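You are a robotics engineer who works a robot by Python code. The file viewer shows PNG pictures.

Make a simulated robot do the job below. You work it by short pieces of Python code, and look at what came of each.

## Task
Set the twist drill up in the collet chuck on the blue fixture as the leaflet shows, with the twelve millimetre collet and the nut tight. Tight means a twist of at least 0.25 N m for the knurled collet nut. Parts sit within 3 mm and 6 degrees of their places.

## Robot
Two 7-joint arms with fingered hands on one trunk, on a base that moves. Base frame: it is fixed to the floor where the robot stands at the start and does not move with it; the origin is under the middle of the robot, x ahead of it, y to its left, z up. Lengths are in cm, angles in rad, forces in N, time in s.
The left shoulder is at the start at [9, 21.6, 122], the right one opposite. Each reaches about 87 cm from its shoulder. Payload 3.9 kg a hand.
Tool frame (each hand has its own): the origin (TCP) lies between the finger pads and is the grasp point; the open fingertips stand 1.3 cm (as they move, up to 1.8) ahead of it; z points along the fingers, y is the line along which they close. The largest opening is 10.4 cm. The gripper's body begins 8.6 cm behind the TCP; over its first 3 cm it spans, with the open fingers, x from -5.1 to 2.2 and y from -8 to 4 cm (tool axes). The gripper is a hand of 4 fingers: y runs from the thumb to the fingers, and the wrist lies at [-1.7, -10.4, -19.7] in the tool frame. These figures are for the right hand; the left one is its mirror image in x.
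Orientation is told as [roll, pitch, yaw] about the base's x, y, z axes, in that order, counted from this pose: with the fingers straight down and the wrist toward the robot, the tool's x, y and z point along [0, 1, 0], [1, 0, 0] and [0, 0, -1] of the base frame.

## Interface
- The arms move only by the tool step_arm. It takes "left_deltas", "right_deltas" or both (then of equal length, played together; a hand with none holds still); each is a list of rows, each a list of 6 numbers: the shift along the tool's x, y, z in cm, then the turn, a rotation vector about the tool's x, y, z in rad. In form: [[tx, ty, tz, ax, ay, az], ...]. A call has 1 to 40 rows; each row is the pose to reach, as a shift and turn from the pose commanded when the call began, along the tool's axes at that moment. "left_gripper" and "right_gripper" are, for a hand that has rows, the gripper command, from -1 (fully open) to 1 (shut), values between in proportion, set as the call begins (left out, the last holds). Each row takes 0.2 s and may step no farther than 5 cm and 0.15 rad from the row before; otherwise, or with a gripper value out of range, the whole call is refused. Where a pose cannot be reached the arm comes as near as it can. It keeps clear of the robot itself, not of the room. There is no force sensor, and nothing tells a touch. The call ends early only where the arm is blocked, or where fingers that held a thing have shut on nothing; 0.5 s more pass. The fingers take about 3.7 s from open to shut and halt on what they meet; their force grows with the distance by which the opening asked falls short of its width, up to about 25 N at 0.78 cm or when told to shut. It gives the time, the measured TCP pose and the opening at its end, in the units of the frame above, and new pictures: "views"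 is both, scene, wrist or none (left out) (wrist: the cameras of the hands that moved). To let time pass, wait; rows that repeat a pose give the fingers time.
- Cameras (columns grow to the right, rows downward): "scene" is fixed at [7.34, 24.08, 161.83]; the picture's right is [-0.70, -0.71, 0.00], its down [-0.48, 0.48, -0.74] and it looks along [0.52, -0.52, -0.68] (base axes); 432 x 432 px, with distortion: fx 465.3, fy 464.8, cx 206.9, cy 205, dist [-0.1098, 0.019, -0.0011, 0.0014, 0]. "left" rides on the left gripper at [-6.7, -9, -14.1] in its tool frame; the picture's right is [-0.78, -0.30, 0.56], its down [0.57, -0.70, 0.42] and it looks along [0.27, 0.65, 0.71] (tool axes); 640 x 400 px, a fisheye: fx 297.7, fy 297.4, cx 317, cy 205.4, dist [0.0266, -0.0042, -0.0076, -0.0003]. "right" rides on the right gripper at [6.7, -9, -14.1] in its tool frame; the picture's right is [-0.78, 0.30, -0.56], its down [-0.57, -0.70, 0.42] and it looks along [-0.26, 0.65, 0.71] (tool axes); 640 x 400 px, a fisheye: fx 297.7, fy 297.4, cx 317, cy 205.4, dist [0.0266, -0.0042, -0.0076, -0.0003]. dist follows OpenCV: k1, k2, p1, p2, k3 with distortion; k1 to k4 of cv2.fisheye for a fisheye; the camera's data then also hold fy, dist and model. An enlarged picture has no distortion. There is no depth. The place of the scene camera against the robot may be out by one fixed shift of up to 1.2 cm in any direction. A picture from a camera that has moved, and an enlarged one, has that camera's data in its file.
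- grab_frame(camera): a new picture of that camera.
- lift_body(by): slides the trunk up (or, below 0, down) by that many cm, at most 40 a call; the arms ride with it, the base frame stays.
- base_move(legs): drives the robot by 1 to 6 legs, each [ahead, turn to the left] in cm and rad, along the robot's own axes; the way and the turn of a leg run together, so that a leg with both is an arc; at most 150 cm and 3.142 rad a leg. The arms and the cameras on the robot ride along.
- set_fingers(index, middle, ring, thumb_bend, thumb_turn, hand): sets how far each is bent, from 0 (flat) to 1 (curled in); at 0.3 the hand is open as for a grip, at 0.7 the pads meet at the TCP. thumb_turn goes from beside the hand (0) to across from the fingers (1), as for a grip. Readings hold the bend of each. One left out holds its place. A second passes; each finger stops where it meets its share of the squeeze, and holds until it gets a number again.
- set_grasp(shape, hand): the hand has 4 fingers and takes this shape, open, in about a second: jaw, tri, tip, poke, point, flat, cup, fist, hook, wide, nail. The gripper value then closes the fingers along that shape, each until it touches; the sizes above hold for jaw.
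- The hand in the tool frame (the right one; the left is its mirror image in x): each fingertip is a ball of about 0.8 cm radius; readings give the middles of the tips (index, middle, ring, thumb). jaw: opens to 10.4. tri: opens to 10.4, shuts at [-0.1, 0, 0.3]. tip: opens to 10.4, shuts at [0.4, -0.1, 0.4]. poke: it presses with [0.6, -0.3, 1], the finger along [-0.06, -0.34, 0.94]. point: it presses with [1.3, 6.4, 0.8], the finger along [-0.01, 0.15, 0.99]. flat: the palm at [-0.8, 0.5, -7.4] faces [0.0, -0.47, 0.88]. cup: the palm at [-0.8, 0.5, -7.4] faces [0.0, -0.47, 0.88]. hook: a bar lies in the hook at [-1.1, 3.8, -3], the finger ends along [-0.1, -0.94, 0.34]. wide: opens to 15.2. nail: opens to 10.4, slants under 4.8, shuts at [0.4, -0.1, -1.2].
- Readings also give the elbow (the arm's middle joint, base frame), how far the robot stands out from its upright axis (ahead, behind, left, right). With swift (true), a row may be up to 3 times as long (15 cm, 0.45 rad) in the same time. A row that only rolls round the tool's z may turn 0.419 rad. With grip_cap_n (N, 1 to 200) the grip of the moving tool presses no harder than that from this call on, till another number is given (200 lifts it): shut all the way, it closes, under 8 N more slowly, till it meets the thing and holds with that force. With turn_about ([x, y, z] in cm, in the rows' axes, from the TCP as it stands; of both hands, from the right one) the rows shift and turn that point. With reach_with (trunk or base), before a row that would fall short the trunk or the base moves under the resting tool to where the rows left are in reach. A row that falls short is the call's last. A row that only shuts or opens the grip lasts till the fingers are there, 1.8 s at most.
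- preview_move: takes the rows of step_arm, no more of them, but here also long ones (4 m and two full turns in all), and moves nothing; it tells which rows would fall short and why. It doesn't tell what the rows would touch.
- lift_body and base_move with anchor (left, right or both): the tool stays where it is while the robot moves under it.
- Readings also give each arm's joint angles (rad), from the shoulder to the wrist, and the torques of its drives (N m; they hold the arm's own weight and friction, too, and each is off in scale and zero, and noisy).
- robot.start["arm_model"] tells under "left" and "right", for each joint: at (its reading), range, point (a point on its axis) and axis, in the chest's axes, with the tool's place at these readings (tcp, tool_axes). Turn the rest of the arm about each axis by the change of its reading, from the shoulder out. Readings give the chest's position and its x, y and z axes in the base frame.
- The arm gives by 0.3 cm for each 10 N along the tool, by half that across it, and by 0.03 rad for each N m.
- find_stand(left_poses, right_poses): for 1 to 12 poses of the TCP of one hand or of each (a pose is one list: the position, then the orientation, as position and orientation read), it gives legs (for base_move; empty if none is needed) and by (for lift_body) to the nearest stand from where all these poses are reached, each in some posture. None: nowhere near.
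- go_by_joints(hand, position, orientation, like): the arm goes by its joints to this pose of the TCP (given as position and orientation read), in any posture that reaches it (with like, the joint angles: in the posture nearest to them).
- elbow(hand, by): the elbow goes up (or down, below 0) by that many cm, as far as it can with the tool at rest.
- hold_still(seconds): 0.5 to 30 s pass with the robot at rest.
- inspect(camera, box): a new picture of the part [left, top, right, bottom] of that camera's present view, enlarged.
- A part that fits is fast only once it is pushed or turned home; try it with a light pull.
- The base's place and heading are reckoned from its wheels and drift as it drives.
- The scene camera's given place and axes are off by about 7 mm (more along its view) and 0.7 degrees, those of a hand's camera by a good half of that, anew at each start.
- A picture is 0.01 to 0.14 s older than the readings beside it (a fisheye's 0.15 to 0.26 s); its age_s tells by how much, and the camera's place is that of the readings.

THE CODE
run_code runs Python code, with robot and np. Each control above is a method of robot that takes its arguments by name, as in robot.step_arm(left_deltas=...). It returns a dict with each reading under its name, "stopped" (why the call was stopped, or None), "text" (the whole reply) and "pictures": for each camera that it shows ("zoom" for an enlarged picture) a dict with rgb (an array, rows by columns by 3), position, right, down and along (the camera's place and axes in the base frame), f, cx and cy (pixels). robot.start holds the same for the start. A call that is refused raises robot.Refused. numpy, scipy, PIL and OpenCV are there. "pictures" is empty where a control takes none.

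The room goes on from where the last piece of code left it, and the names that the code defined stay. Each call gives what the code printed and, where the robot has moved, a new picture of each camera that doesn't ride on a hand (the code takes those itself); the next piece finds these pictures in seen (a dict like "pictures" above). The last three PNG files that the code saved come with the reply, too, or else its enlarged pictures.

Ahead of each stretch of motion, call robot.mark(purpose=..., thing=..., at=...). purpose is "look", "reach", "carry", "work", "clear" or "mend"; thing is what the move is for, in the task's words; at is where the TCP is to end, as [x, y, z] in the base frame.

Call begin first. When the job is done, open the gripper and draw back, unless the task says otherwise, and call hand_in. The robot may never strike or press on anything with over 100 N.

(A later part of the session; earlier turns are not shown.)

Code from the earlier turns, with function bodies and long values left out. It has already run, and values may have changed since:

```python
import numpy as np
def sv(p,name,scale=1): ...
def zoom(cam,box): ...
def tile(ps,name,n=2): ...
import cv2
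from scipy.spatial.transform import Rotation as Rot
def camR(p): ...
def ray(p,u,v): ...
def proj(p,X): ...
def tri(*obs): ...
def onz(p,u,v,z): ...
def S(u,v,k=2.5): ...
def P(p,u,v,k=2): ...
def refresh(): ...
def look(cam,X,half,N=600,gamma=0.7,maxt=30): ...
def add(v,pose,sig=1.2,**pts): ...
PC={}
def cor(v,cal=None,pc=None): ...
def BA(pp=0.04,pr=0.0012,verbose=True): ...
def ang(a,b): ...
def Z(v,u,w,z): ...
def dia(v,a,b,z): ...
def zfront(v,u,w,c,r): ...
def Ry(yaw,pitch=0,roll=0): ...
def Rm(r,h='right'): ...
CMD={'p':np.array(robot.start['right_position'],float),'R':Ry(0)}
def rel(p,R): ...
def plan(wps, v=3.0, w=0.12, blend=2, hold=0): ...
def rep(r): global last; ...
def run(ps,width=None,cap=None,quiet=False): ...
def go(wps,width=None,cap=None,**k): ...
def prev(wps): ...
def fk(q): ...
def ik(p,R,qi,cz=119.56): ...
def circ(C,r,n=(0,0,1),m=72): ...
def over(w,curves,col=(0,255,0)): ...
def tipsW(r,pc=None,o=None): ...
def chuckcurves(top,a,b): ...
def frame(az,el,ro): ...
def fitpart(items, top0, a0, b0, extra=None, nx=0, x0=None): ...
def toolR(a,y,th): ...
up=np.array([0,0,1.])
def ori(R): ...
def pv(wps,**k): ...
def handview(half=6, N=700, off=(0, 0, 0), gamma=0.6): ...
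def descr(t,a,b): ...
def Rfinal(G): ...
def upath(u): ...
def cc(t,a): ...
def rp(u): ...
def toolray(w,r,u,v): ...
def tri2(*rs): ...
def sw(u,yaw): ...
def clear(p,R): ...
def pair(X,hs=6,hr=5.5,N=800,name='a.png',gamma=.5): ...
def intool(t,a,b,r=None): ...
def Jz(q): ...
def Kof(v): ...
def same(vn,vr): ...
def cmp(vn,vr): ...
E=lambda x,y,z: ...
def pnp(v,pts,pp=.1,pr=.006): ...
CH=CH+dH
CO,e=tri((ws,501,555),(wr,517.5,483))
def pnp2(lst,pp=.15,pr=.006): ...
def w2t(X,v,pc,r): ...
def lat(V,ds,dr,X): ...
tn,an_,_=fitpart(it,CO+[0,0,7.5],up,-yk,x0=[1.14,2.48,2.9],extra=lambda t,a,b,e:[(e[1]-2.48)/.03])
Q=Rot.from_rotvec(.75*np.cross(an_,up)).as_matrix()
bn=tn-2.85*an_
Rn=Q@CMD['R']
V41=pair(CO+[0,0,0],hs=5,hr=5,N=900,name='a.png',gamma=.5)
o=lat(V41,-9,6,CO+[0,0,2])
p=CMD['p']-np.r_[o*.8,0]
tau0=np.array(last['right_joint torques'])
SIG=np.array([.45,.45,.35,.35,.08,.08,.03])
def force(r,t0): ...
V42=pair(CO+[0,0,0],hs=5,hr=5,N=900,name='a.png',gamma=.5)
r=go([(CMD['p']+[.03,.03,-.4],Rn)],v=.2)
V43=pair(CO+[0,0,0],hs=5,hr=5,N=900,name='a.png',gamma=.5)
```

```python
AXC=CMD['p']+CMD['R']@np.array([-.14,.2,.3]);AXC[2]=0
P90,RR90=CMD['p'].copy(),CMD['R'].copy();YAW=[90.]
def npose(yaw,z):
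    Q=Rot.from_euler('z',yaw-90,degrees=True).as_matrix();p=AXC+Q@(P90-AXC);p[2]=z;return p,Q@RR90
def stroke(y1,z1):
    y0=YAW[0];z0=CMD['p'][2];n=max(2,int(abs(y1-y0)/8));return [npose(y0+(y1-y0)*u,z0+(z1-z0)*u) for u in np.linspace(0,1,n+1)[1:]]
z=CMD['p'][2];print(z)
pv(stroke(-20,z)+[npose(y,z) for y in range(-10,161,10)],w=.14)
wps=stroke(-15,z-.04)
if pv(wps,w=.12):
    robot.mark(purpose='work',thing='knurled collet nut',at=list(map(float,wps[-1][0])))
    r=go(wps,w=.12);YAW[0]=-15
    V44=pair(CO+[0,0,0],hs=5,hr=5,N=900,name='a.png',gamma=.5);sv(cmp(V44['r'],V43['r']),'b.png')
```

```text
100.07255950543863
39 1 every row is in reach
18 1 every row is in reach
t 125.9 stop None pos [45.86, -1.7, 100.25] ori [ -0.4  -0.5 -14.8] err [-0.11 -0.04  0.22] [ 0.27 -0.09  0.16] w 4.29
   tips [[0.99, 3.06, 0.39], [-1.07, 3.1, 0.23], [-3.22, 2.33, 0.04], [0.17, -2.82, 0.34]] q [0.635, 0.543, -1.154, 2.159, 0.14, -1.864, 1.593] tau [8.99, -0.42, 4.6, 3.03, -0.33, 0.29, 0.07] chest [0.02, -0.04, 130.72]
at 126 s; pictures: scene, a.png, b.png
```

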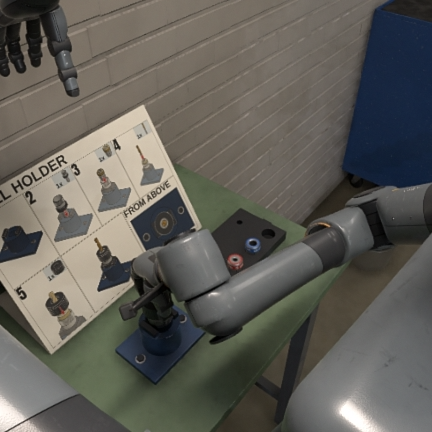

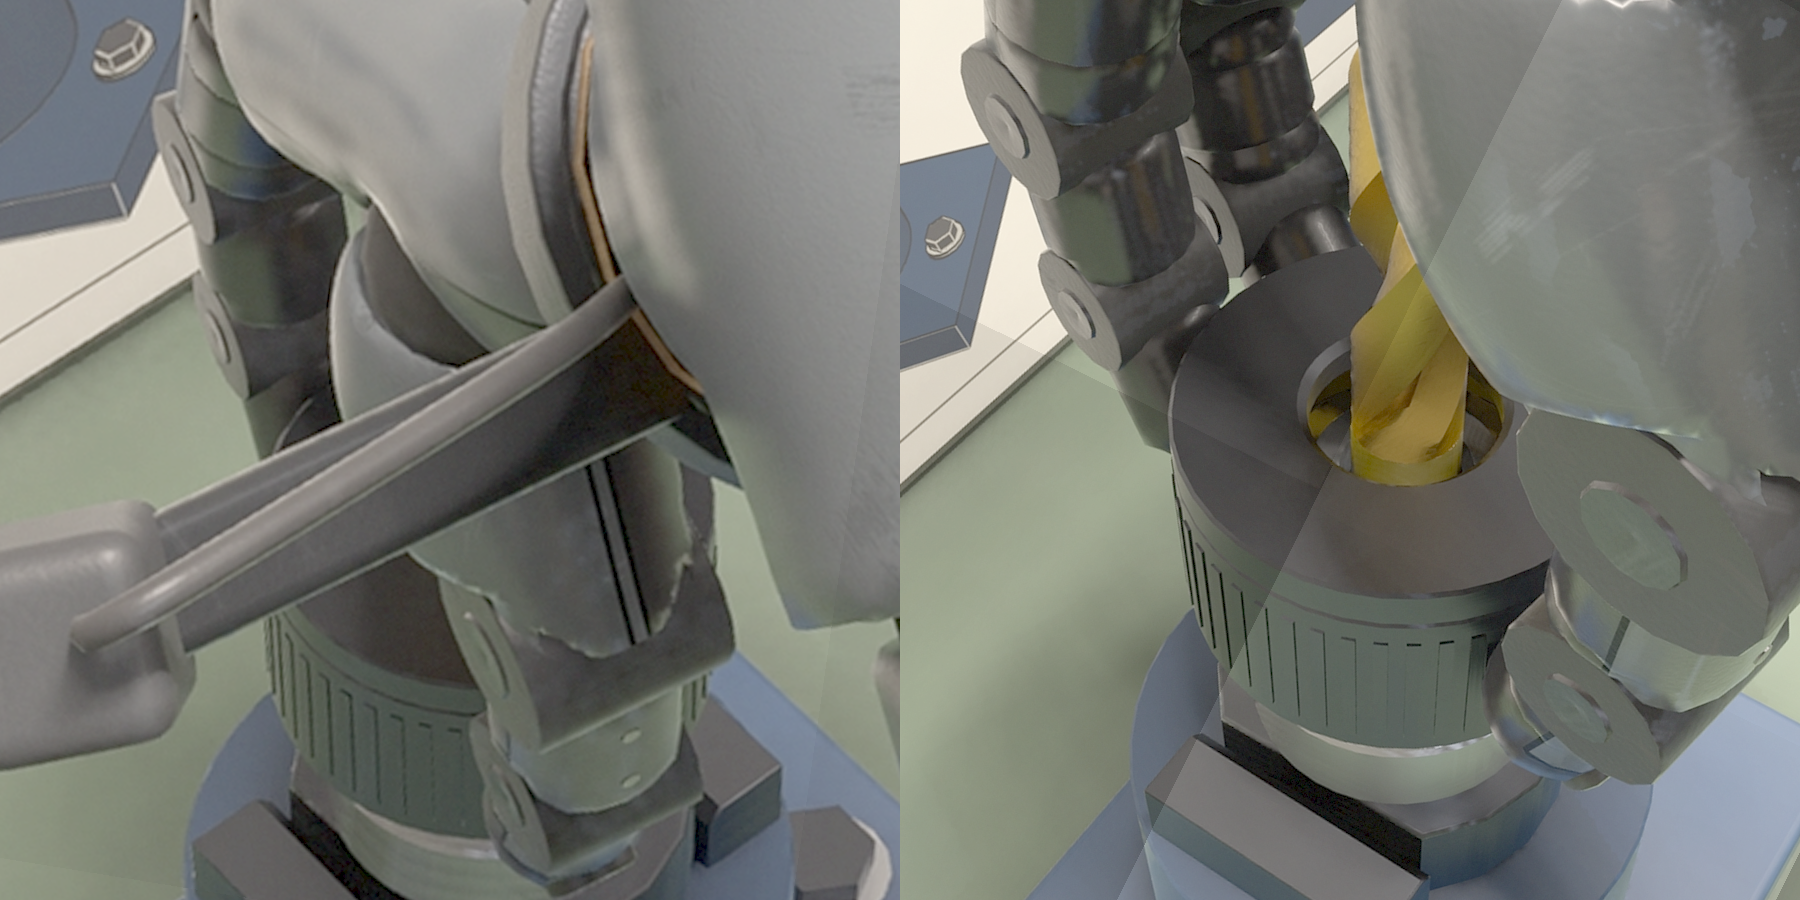

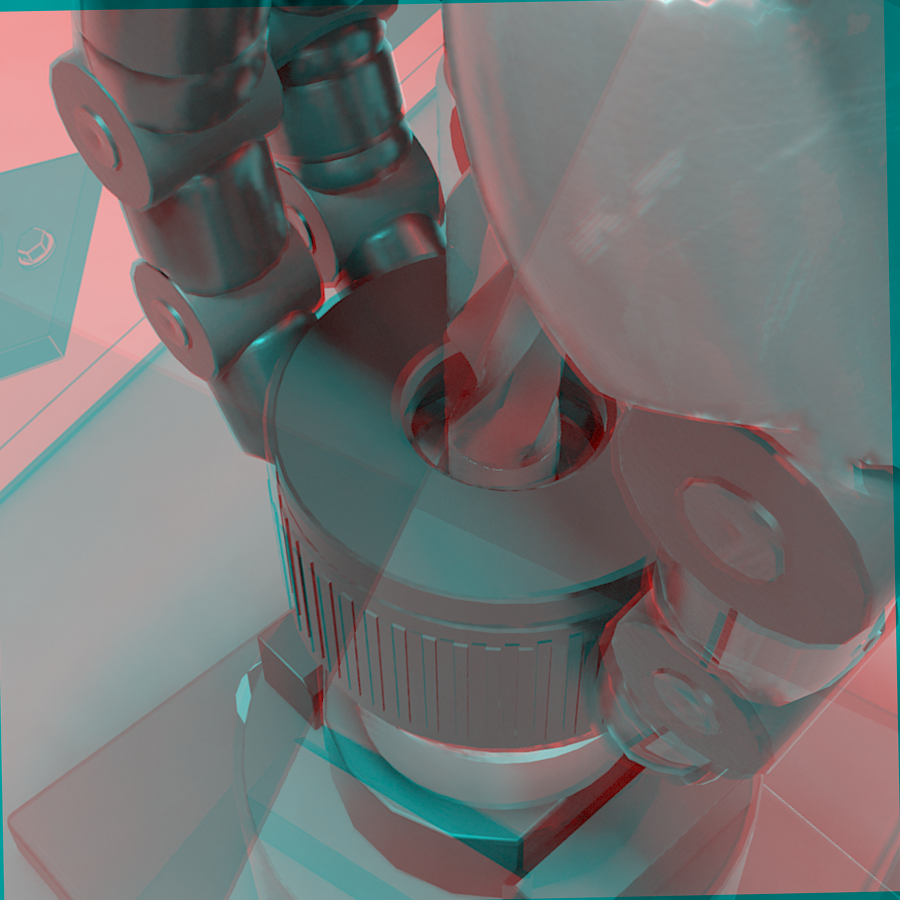

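```python
def crop(v,b,k=5):return cv2.resize(v['rgb'][b[1]:b[3],b[0]:b[2]],None,fx=k,fy=k,interpolation=cv2.INTER_CUBIC)
tile([crop(V['s'],[340,660,470,880],4) for V in(V42,V43,V44)],'a.png',3)
from scipy.ndimage import map_coordinates,gaussian_filter1d
def prof(v,azs,r=2.52,zs=np.arange(97,102,.01)):
    w=cor(v,pc=PC['s0']);g=cv2.cvtColor(v['rgb'],cv2.COLOR_RGB2GRAY).astype(float);out=[]
    for az in np.radians(azs):
        uv=proj(w,np.c_[np.full(len(zs),CH[0]+r*np.cos(az)),np.full(len(zs),CH[1]+r*np.sin(az)),zs]);out.append(map_coordinates(g,[uv[:,1],uv[:,0]],order=1))
    return zs,np.mean(out,0)
def nutz(v,azs=np.arange(122,138,.5)):
    zs,p=prof(v,azs);d=gaussian_filter1d(p,2,order=1);m=(zs>97.2)&(zs<98.9);i=np.argmin(np.where(m,d,0));return zs[i].round(3)
print([nutz(V['s']) for V in(V42,V43,V44)])
```

```text
[np.float64(98.68), np.float64(98.48), np.float64(98.44)]
at 126 s; pictures: a.png
```

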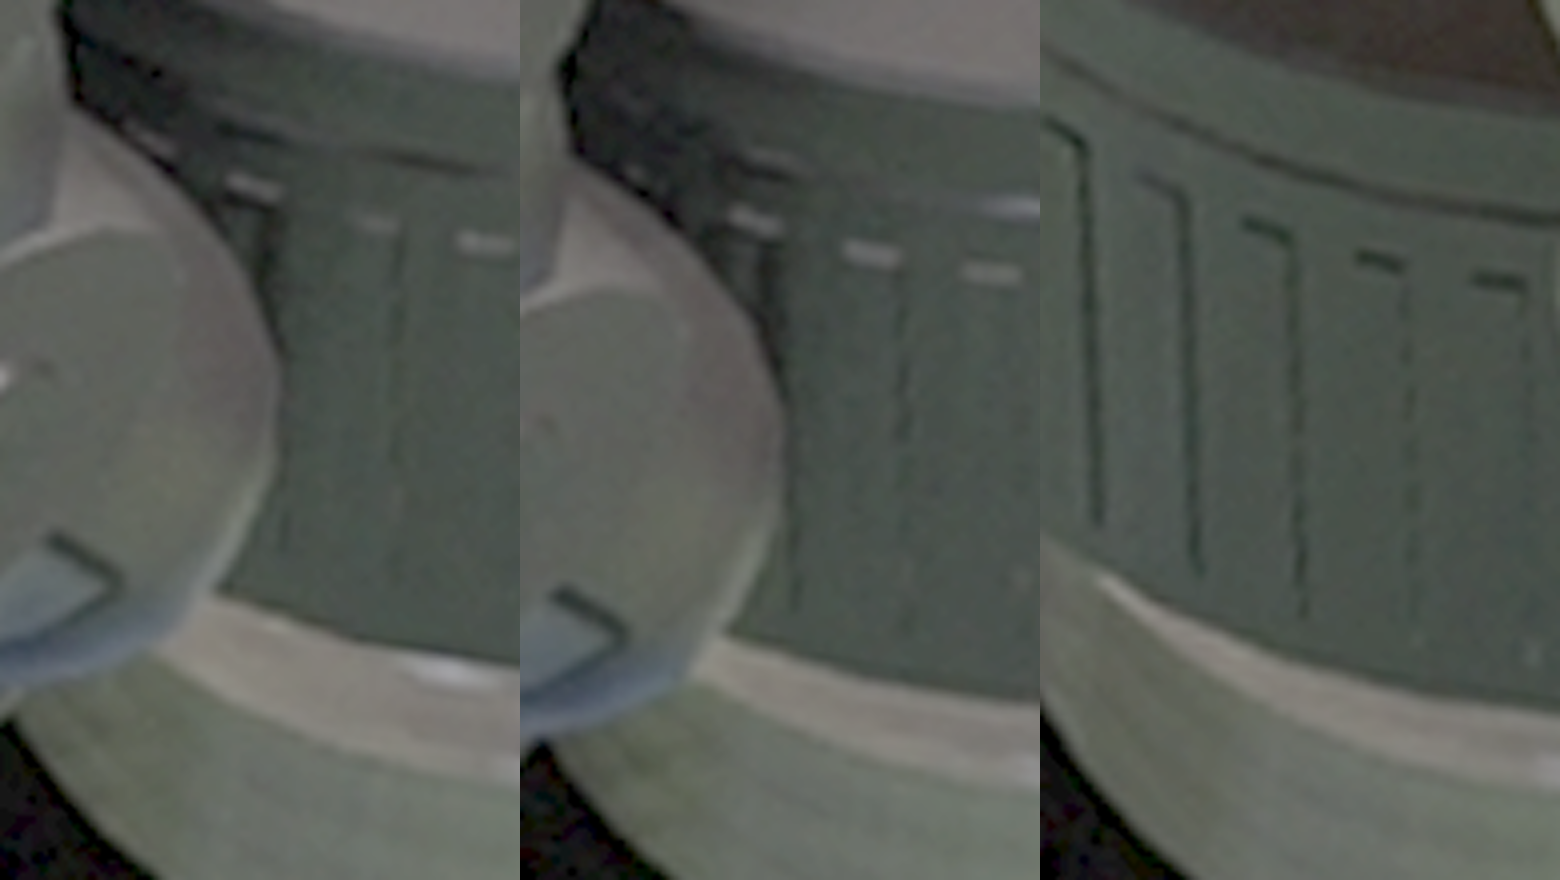

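```python
HIST=[(0,98.48),(105,98.44)];SV=[]
def back(y=155,z=100.1):
    ps=[(CMD['p'],CMD['R'])]+plan(stroke(y,z),w=.145);r=run(ps,width=5.9);YAW[0]=y;assert not r['stopped'];return r
def grip(cap=14):
    r=run([(CMD['p'],CMD['R'])],width=0,cap=cap);assert not r['stopped'];return r
def turn(y,w=.14):
    dy=YAW[0]-y;r=run(plan(stroke(y,CMD['p'][2]-.15*dy/360),w=w));YAW[0]=y;assert not r['stopped'];return r,dy
def view(name='a.png'):return pair(CO,hs=5,hr=5,N=900,name=name,gamma=.5)
back();grip();Va=view('a.png')
r,dy=turn(-15);Vb=view('b.png');sv(cmp(Vb['r'],Va['r']),'c.png');SV.append((Va,Vb))
HIST.append((HIST[-1][0]+dy,nutz(Vb['s'])));print(HIST)
```

```text
t 131.9 stop None pos [46.13, -2.07, 100.08] ori [ -0.5  -0.6 154.8] err [-0.13  0.   -0.02] [-0.08  0.25 -0.19] w 5.95
   tips [[0.94, 3.66, 0.37], [-1.09, 3.68, 0.46], [-3.26, 3.79, 0.09], [0.01, -3.91, 0.24]] q [1.127, 0.668, -1.117, 1.628, 1.95, -1.578, -1.574] tau [17.29, 4.05, 9.15, 0.39, -0.04, -0.1, 0.11] chest [0.08, 0.03, 130.63]
t 133.4 stop None pos [46.13, -2.11, 100.08] ori [ -0.6  -0.5 154.5] err [-0.13 -0.04 -0.02] [-0.02  0.09 -0.48] w 4.04
   tips [[0.98, 2.81, 0.47], [-1.18, 2.88, 0.41], [-3.1, 2.36, -0.03], [0.02, -3.01, 0.4]] q [1.127, 0.67, -1.117, 1.628, 1.948, -1.576, -1.571] tau [17.14, 4.89, 9.73, 0.39, -0.02, 0.03, 0.04] chest [0.06, -0.01, 130.63]
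t 138.4 stop None pos [46.01, -1.69, 100.15] ori [ -0.3  -0.7 -15.2] err [ 0.04 -0.03  0.12] [ 0.31 -0.4  -0.24] w 3.98
   tips [[0.99, 2.92, 0.42], [-1.07, 2.98, 0.34], [-3.11, 2.25, -0.03], [0.0, -2.89, 0.3]] q [0.674, 0.571, -1.187, 2.164, 0.173, -1.854, 1.644] tau [9.99, 0.09, 5.1, 4.01, -0.35, -0.16, -0.02] chest [0.05, -0.02, 130.61]
[(0, 98.48), (105, 98.44), (275, np.float64(98.36))]
at 138 s; pictures: scene, a.png, b.png, c.png
```

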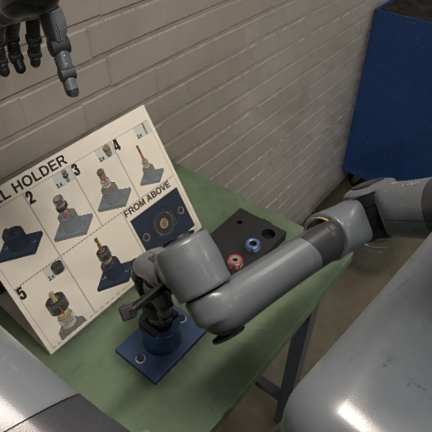

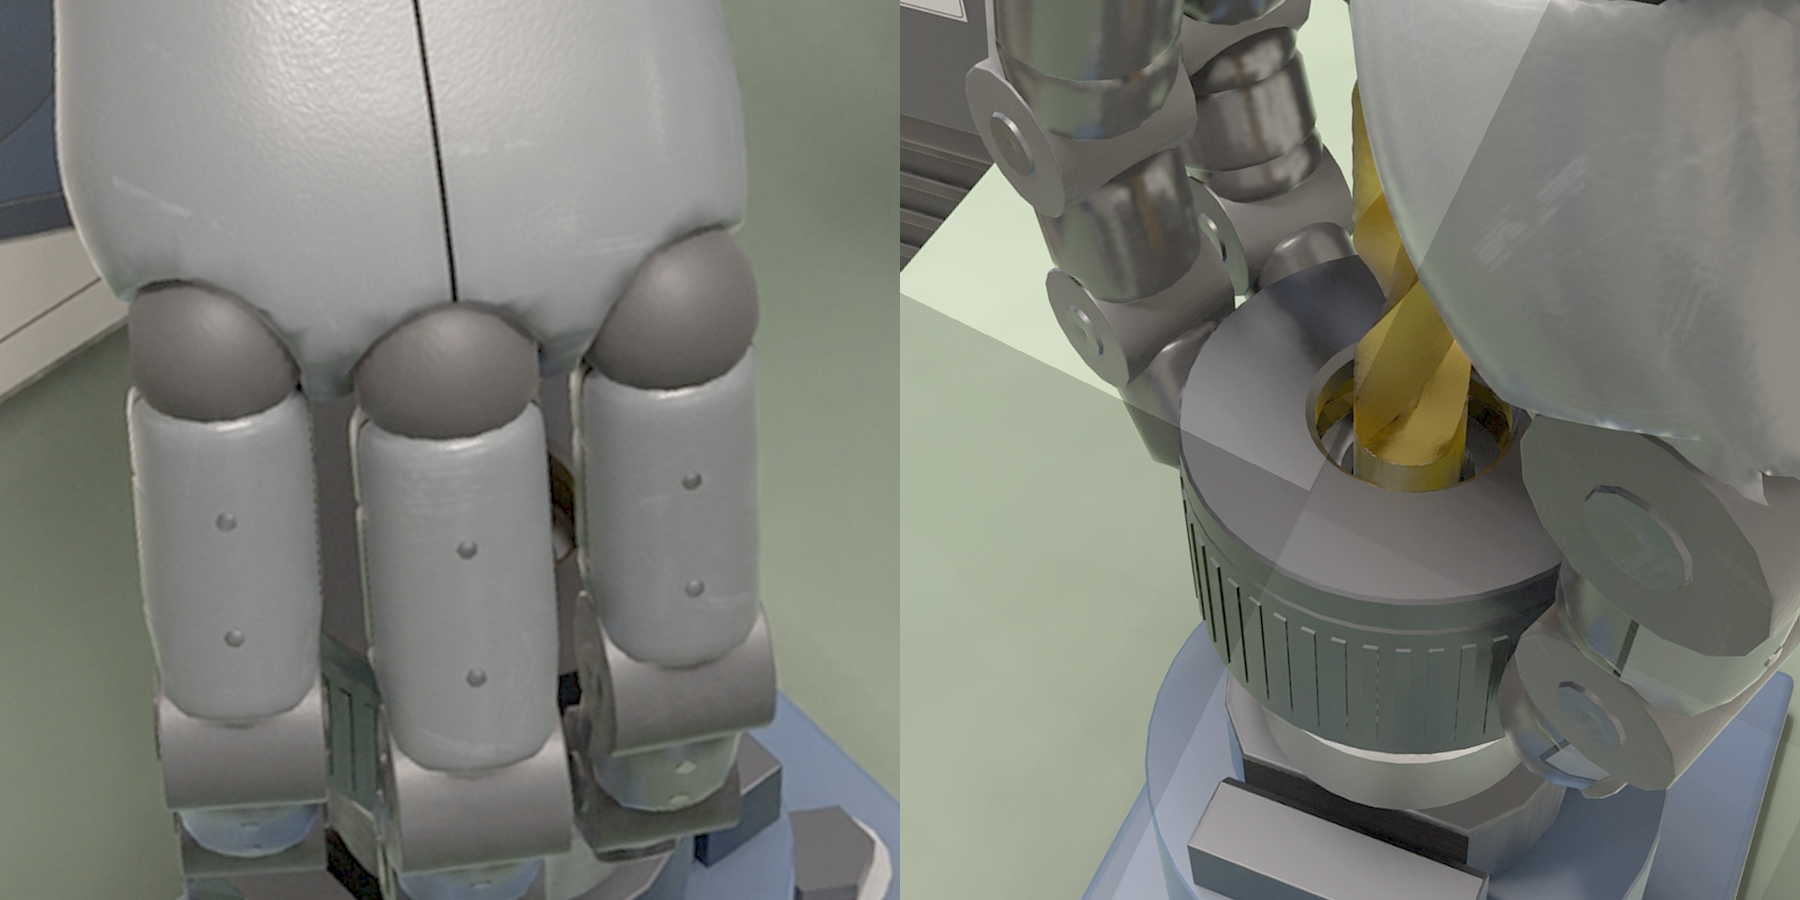

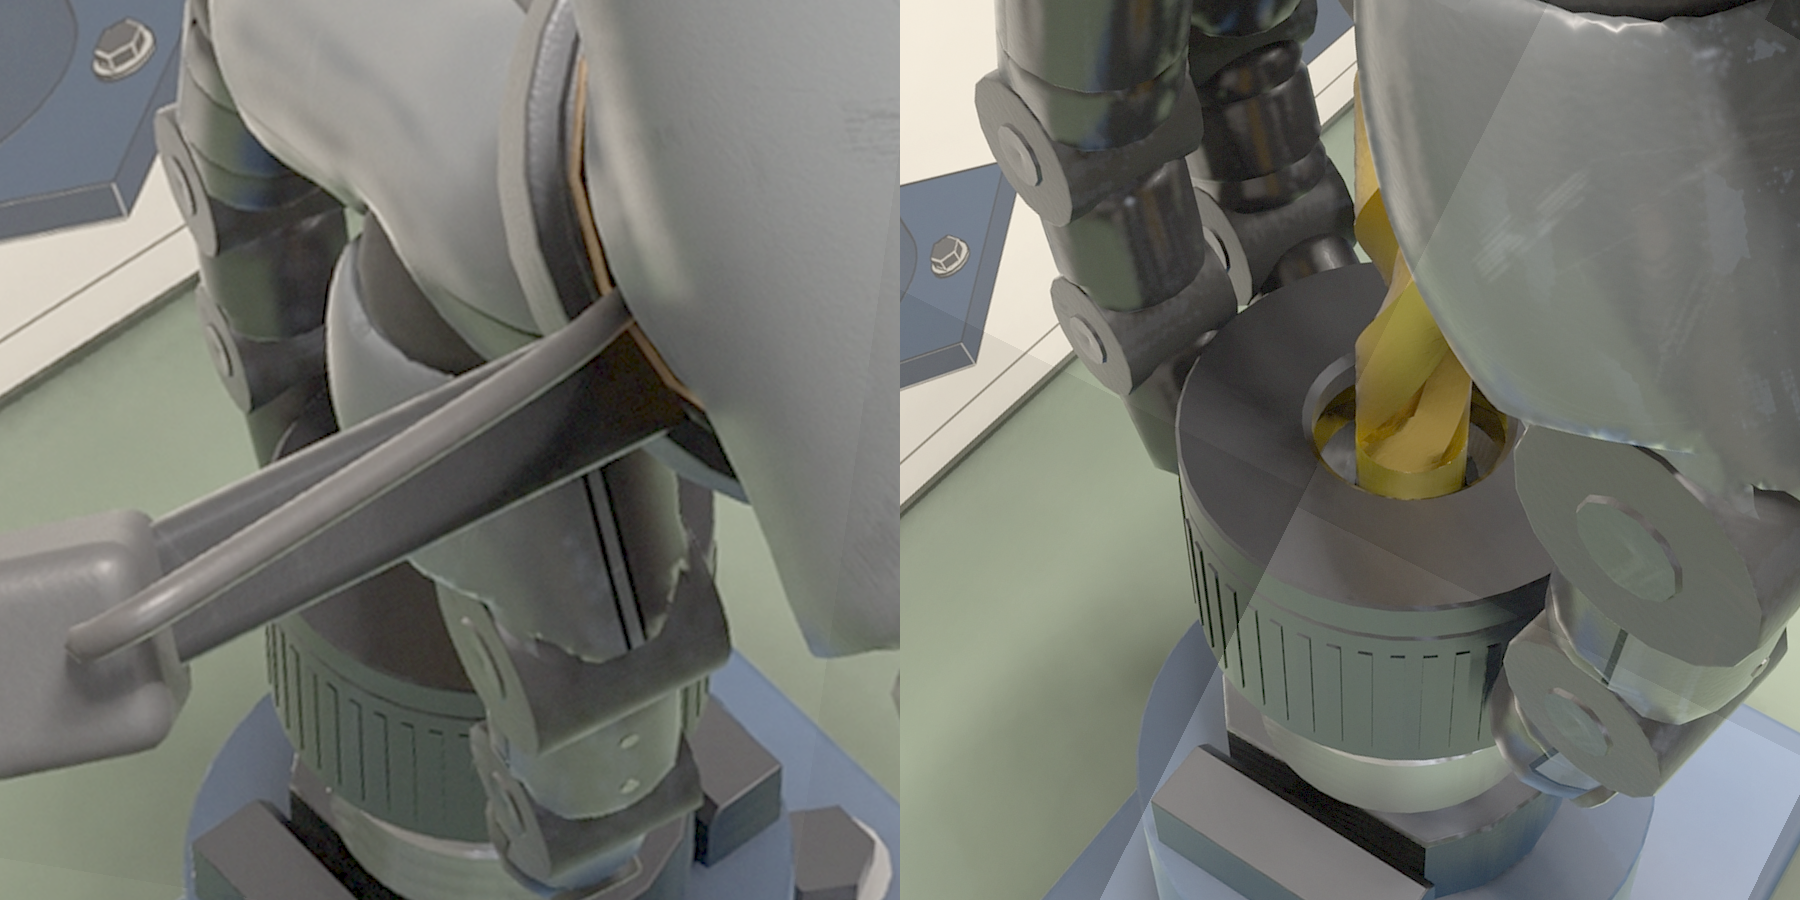

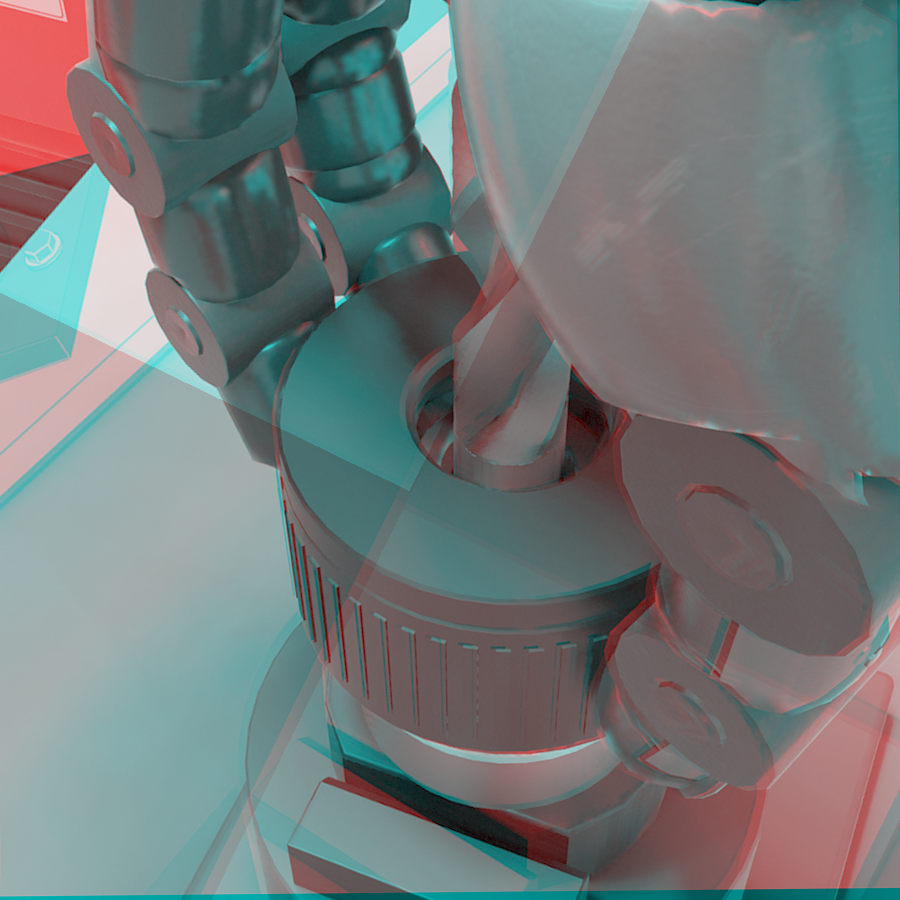

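```python
def cycle(cap=14):
    back();grip(cap);Va=view('t.png')
    r,dy=turn(-15);Vb=view('t.png');SV.append((Va,Vb))
    HIST.append((HIST[-1][0]+dy,float(nutz(Vb['s']))));print(HIST);return HIST[-2][1]-HIST[-1][1]
n0=len(SV)
for i in range(2):
    if cycle()<.055:break
import os;os.remove('t.png')
tile([SV[-1][1]['s'],SV[-1][1]['r']],'a.png');tile([cmp(b['r'],a['r']) for a,b in SV[n0:]],'b.png')
```

```text
t 144.4 stop None pos [46.12, -1.93, 100.09] ori [ -0.9  -0.4 155. ] err [-0.14  0.14 -0.01] [ 0.19 -0.13 -0.02] w 6.06
   tips [[1.02, 3.76, 0.37], [-1.12, 3.59, 0.34], [-3.29, 3.72, 0.02], [0.03, -3.94, 0.39]] q [1.154, 0.682, -1.15, 1.634, 1.97, -1.55, -1.587] tau [16.83, 4.53, 9.34, 0.01, -0.02, -0.06, 0.12] chest [0.1, -0.01, 130.49]
t 146.5 stop None pos [46.12, -1.96, 100.13] ori [ -0.9  -0.5 154.7] err [-0.14  0.11  0.03] [ 0.16 -0.06 -0.31] w 4.2
   tips [[0.87, 2.83, 0.43], [-1.11, 2.91, 0.44], [-3.04, 2.14, -0.02], [-0.06, -3.01, 0.34]] q [1.154, 0.682, -1.15, 1.63, 1.97, -1.55, -1.585] tau [18.28, 4.8, 10.25, -0.84, -0.51, 0.17, -0.07] chest [-0.07, -0.01, 130.53]
t 151.5 stop None pos [46.14, -1.68, 100.09] ori [ -0.5  -0.5 -15.1] err [ 0.17 -0.02  0.06] [ 0.22 -0.08 -0.13] w 4.1
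   tips [[0.87, 2.83, 0.43], [-1.11, 2.91, 0.44], [-3.04, 2.14, -0.02], [-0.06, -3.01, 0.34]] q [0.714, 0.593, -1.211, 2.171, 0.215, -1.843, 1.677] tau [11.82, -0.24, 7.19, 4.4, -1.11, -0.02, 0.12] chest [0.19, 0.02, 130.54]
[(0, 98.48), (105, 98.44), (275, np.float64(98.36)), (445, 98.3)]
t 157.5 stop None pos [46.44, -2.09, 100.0] ori [ -0.9  -0.4 154.9] err [ 0.18 -0.02 -0.1 ] [ 0.19 -0.13 -0.13] w 5.99
   tips [[1.05, 3.64, 0.42], [-1.1, 3.79, 0.44], [-3.25, 3.69, 0.05], [0.0, -3.93, 0.26]] q [1.189, 0.693, -1.19, 1.625, 2.002, -1.524, -1.6] tau [16.73, 4.41, 9.71, -0.28, 0.06, -0.12, 0.08] chest [0.06, 0.03, 130.59]
t 159.0 stop None pos [46.23, -2.01, 99.87] ori [ -0.9  -0.4 154.6] err [-0.03  0.06 -0.23] [ 0.19 -0.13 -0.42] w 4.19
   tips [[0.84, 2.84, 0.38], [-1.14, 2.96, 0.37], [-3.2, 2.35, 0.02], [0.01, -2.84, 0.32]] q [1.187, 0.693, -1.192, 1.627, 2.002, -1.522, -1.597] tau [17.44, 5.55, 9.75, -0.02, -0.18, 0.04, 0.04] chest [0.04, -0.0, 130.59]
t 164.1 stop None pos [46.18, -1.79, 99.89] ori [ -0.5  -0.5 -15. ] err [ 0.21 -0.13 -0.14] [ 0.16 -0.06  0.04] w 4.14
   tips [[0.84, 2.84, 0.38], [-1.14, 2.96, 0.37], [-3.09, 2.33, 0.04], [0.01, -2.94, 0.27]] q [0.754, 0.621, -1.244, 2.18, 0.251, -1.829, 1.716] tau [11.86, 0.65, 7.45, 3.56, -1.07, 0.15, 0.1] chest [0.09, -0.01, 130.63]
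[(0, 98.48), (105, 98.44), (275, np.float64(98.36)), (445, 98.3), (615, 98.22)]
at 164 s; pictures: scene, a.png, b.png
```

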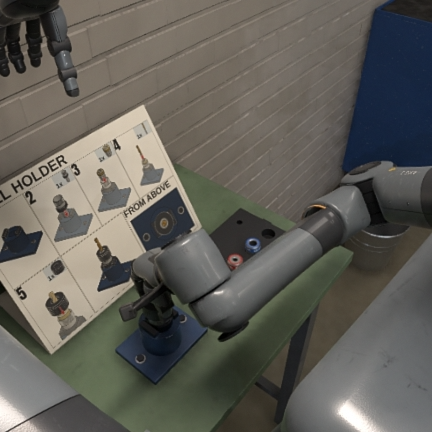

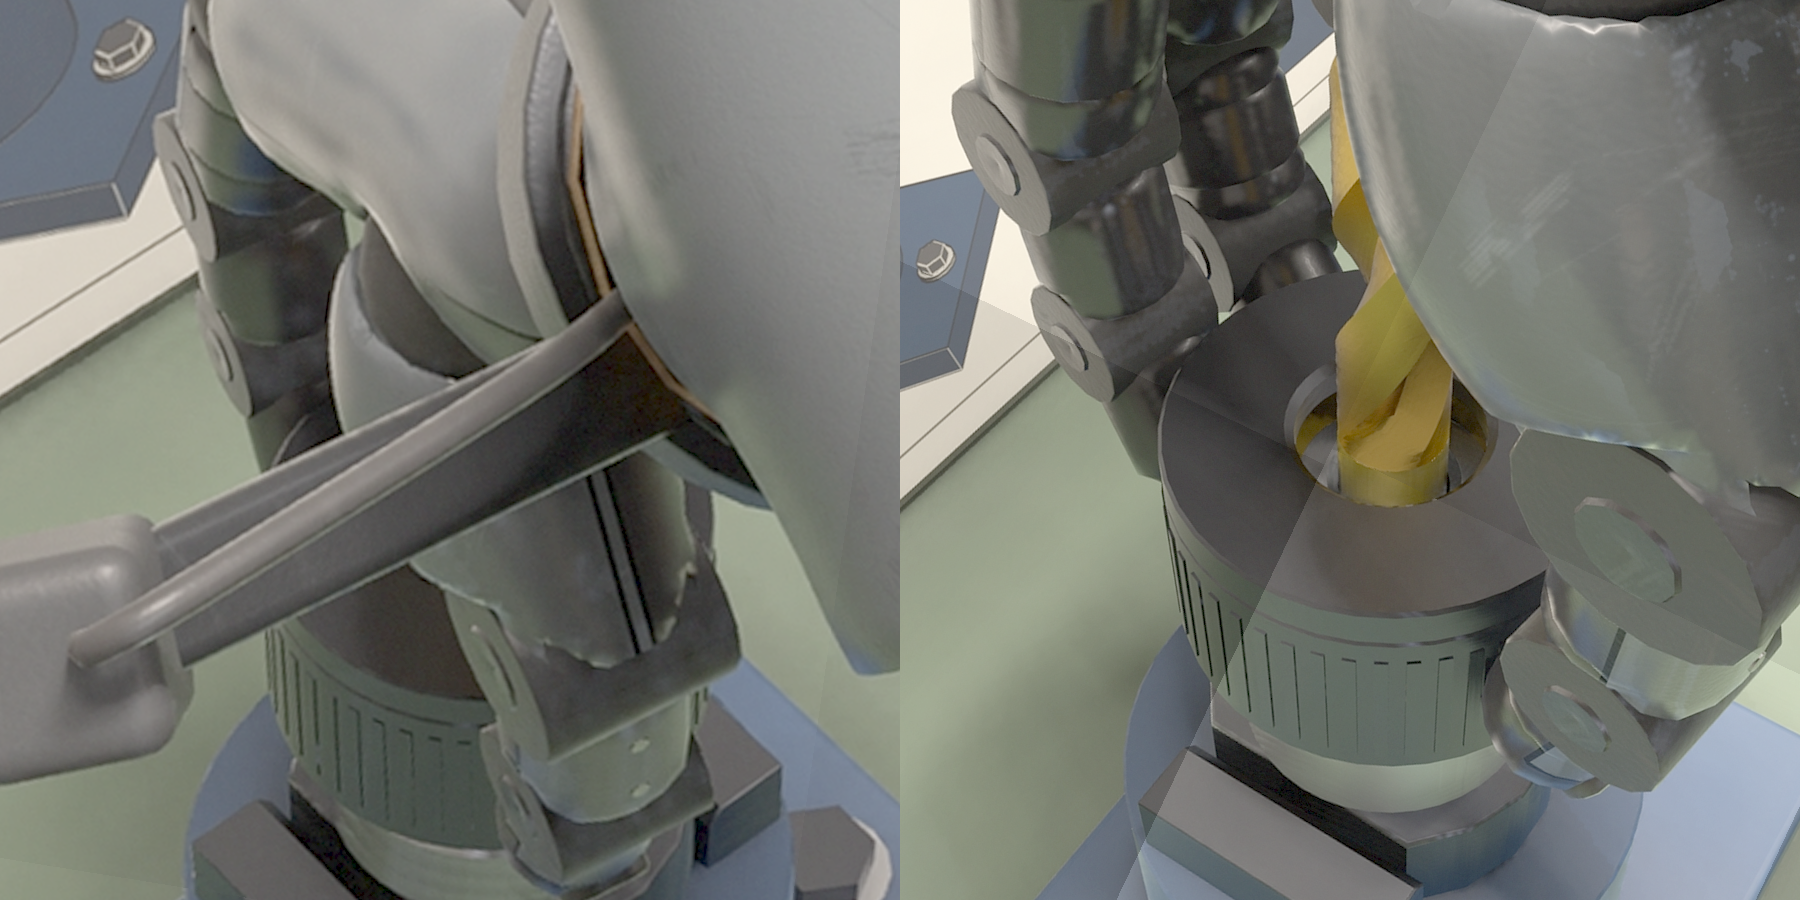

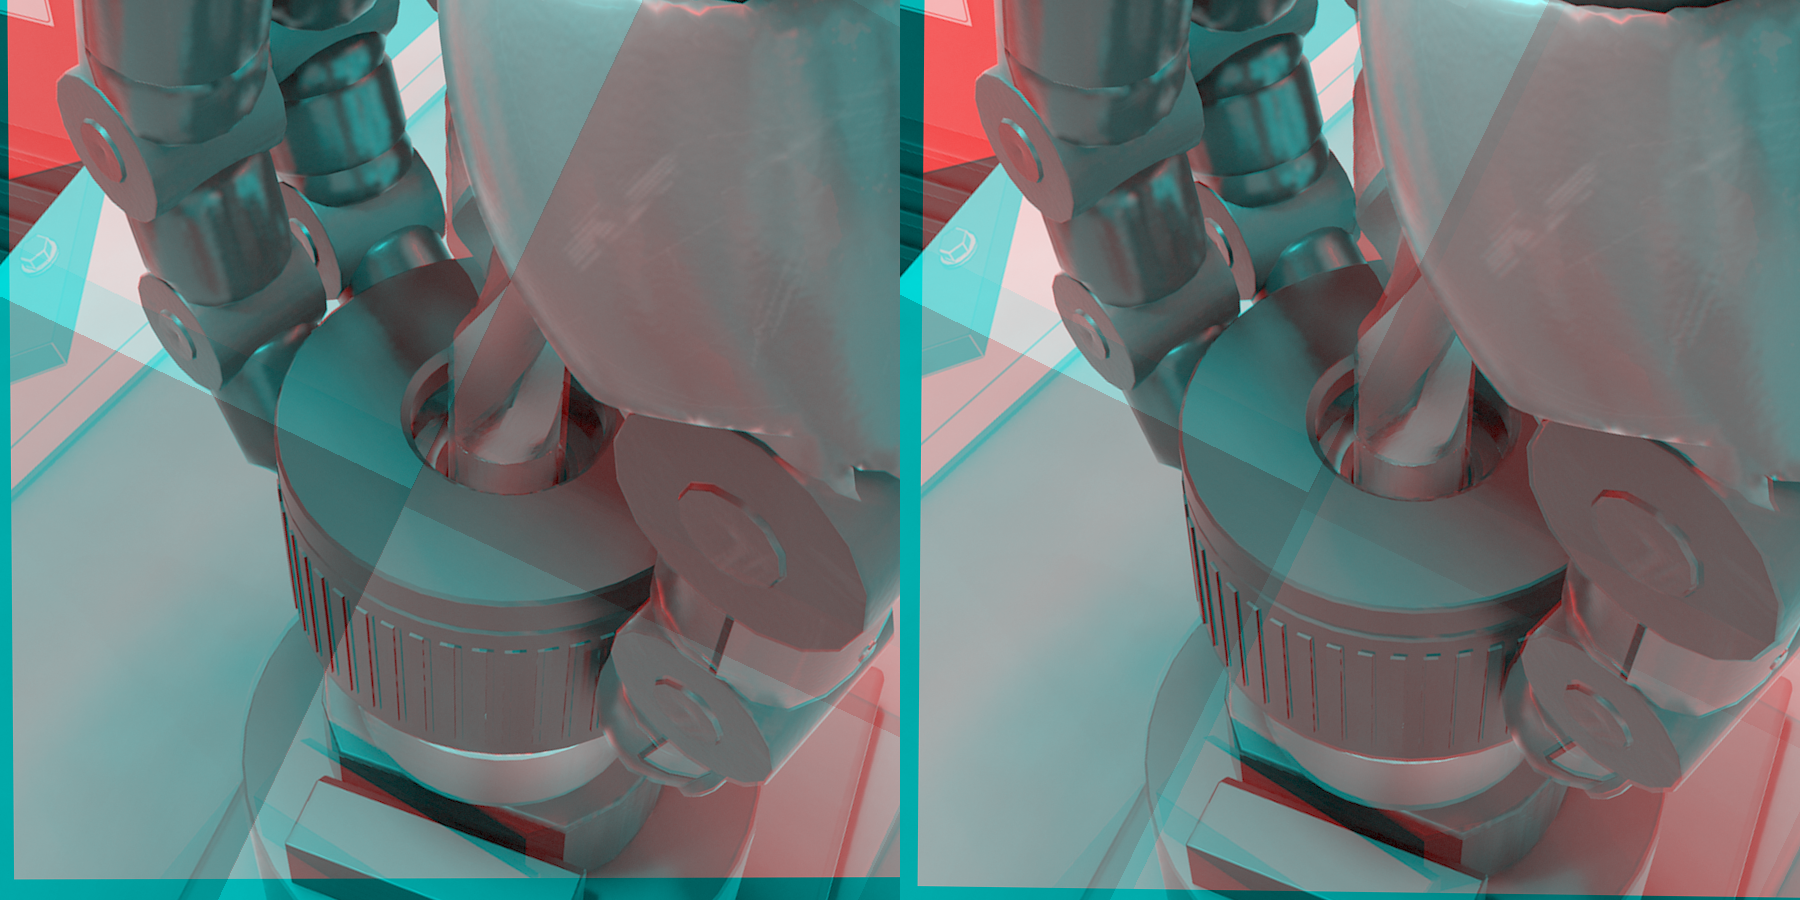

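```python
n0=len(SV)
for i in range(2):
    if not pv(stroke(155,100.1)+[npose(y,100.05) for y in range(145,-16,-10)],w=.14):break
    if cycle()<.055:break
os.remove('t.png')
tile([SV[-1][1]['s'],SV[-1][1]['r']],'a.png');tile([cmp(b['r'],a['r']) for a,b in SV[n0:]],'b.png')
```

```text
45 2 every row is in reach
t 170.2 stop None pos [46.21, -1.98, 100.02] ori [ -0.6  -0.5 154.8] err [-0.05  0.09 -0.08] [-0.1   0.07 -0.25] w 5.86
   tips [[0.94, 3.65, 0.42], [-1.14, 3.67, 0.41], [-3.29, 3.7, -0.01], [0.03, -3.87, 0.29]] q [1.22, 0.7, -1.227, 1.623, 2.033, -1.504, -1.606] tau [16.6, 5.47, 9.53, -0.1, -0.01, -0.19, 0.01] chest [0.06, 0.02, 130.55]
t 171.6 stop None pos [46.16, -2.01, 99.97] ori [ -0.6  -0.5 154.9] err [-0.1   0.06 -0.13] [-0.1   0.07 -0.13] w 4.16
   tips [[0.94, 2.9, 0.42], [-1.07, 3.04, 0.48], [-3.14, 2.27, 0.01], [0.14, -2.97, 0.27]] q [1.218, 0.698, -1.227, 1.623, 2.032, -1.504, -1.606] tau [17.76, 4.09, 10.72, -0.61, -0.08, 0.27, -0.04] chest [0.05, -0.02, 130.54]
t 176.7 stop None pos [46.15, -1.72, 99.82] ori [ -0.8  -0.8 -15.2] err [ 0.18 -0.06 -0.21] [-0.2  -0.32 -0.19] w 4.03
   tips [[0.94, 2.9, 0.42], [-1.1, 2.91, 0.47], [-3.06, 2.2, -0.05], [0.14, -2.97, 0.27]] q [0.794, 0.637, -1.276, 2.183, 0.281, -1.826, 1.758] tau [11.42, 2.04, 7.29, 3.14, -1.13, -0.68, -0.02] chest [0.2, 0.02, 130.72]
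[(0, 98.48), (105, 98.44), (275, np.float64(98.36)), (445, 98.3), (615, 98.22), (785, 98.15)]
45 2 every row is in reach
t 182.8 stop None pos [46.33, -2.05, 100.02] ori [ -0.8  -0.2 154.9] err [ 0.07  0.02 -0.08] [ 0.01 -0.24 -0.13] w 6.09
   tips [[0.96, 3.65, 0.39], [-1.11, 3.75, 0.45], [-3.28, 3.78, 0.02], [0.02, -3.79, 0.35]] q [1.23, 0.703, -1.241, 1.627, 2.039, -1.492, -1.611] tau [17.71, 4.59, 9.34, -0.67, -0.07, -0.16, 0.08] chest [0.02, -0.01, 130.53]
t 184.4 stop None pos [46.32, -2.06, 100.02] ori [ -0.7  -0.2 154.7] err [ 0.06  0.01 -0.08] [-0.04 -0.21 -0.3 ] w 4.16
   tips [[0.91, 2.94, 0.37], [-1.11, 3.05, 0.42], [-3.12, 2.24, 0.0], [-0.08, -2.91, 0.36]] q [1.23, 0.705, -1.241, 1.627, 2.04, -1.491, -1.609] tau [17.63, 5.47, 9.93, -0.84, -0.24, 0.01, 0.03] chest [0.02, 0.0, 130.53]
t 189.5 stop None pos [46.12, -1.64, 100.06] ori [ -0.6  -0.7 -15.4] err [0.15 0.02 0.03] [ 0.05 -0.27 -0.36] w 4.05
   tips [[0.91, 2.94, 0.37], [-1.11, 3.05, 0.42], [-3.12, 2.24, 0.0], [-0.08, -2.91, 0.36]] q [0.836, 0.66, -1.307, 2.194, 0.318, -1.812, 1.799] tau [10.58, 1.33, 6.48, 2.8, -0.49, -0.27, -0.01] chest [0.04, 0.03, 130.77]
[(0, 98.48), (105, 98.44), (275, np.float64(98.36)), (445, 98.3), (615, 98.22), (785, 98.15), (955, 98.07)]
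at 190 s; pictures: scene, a.png, b.png
```

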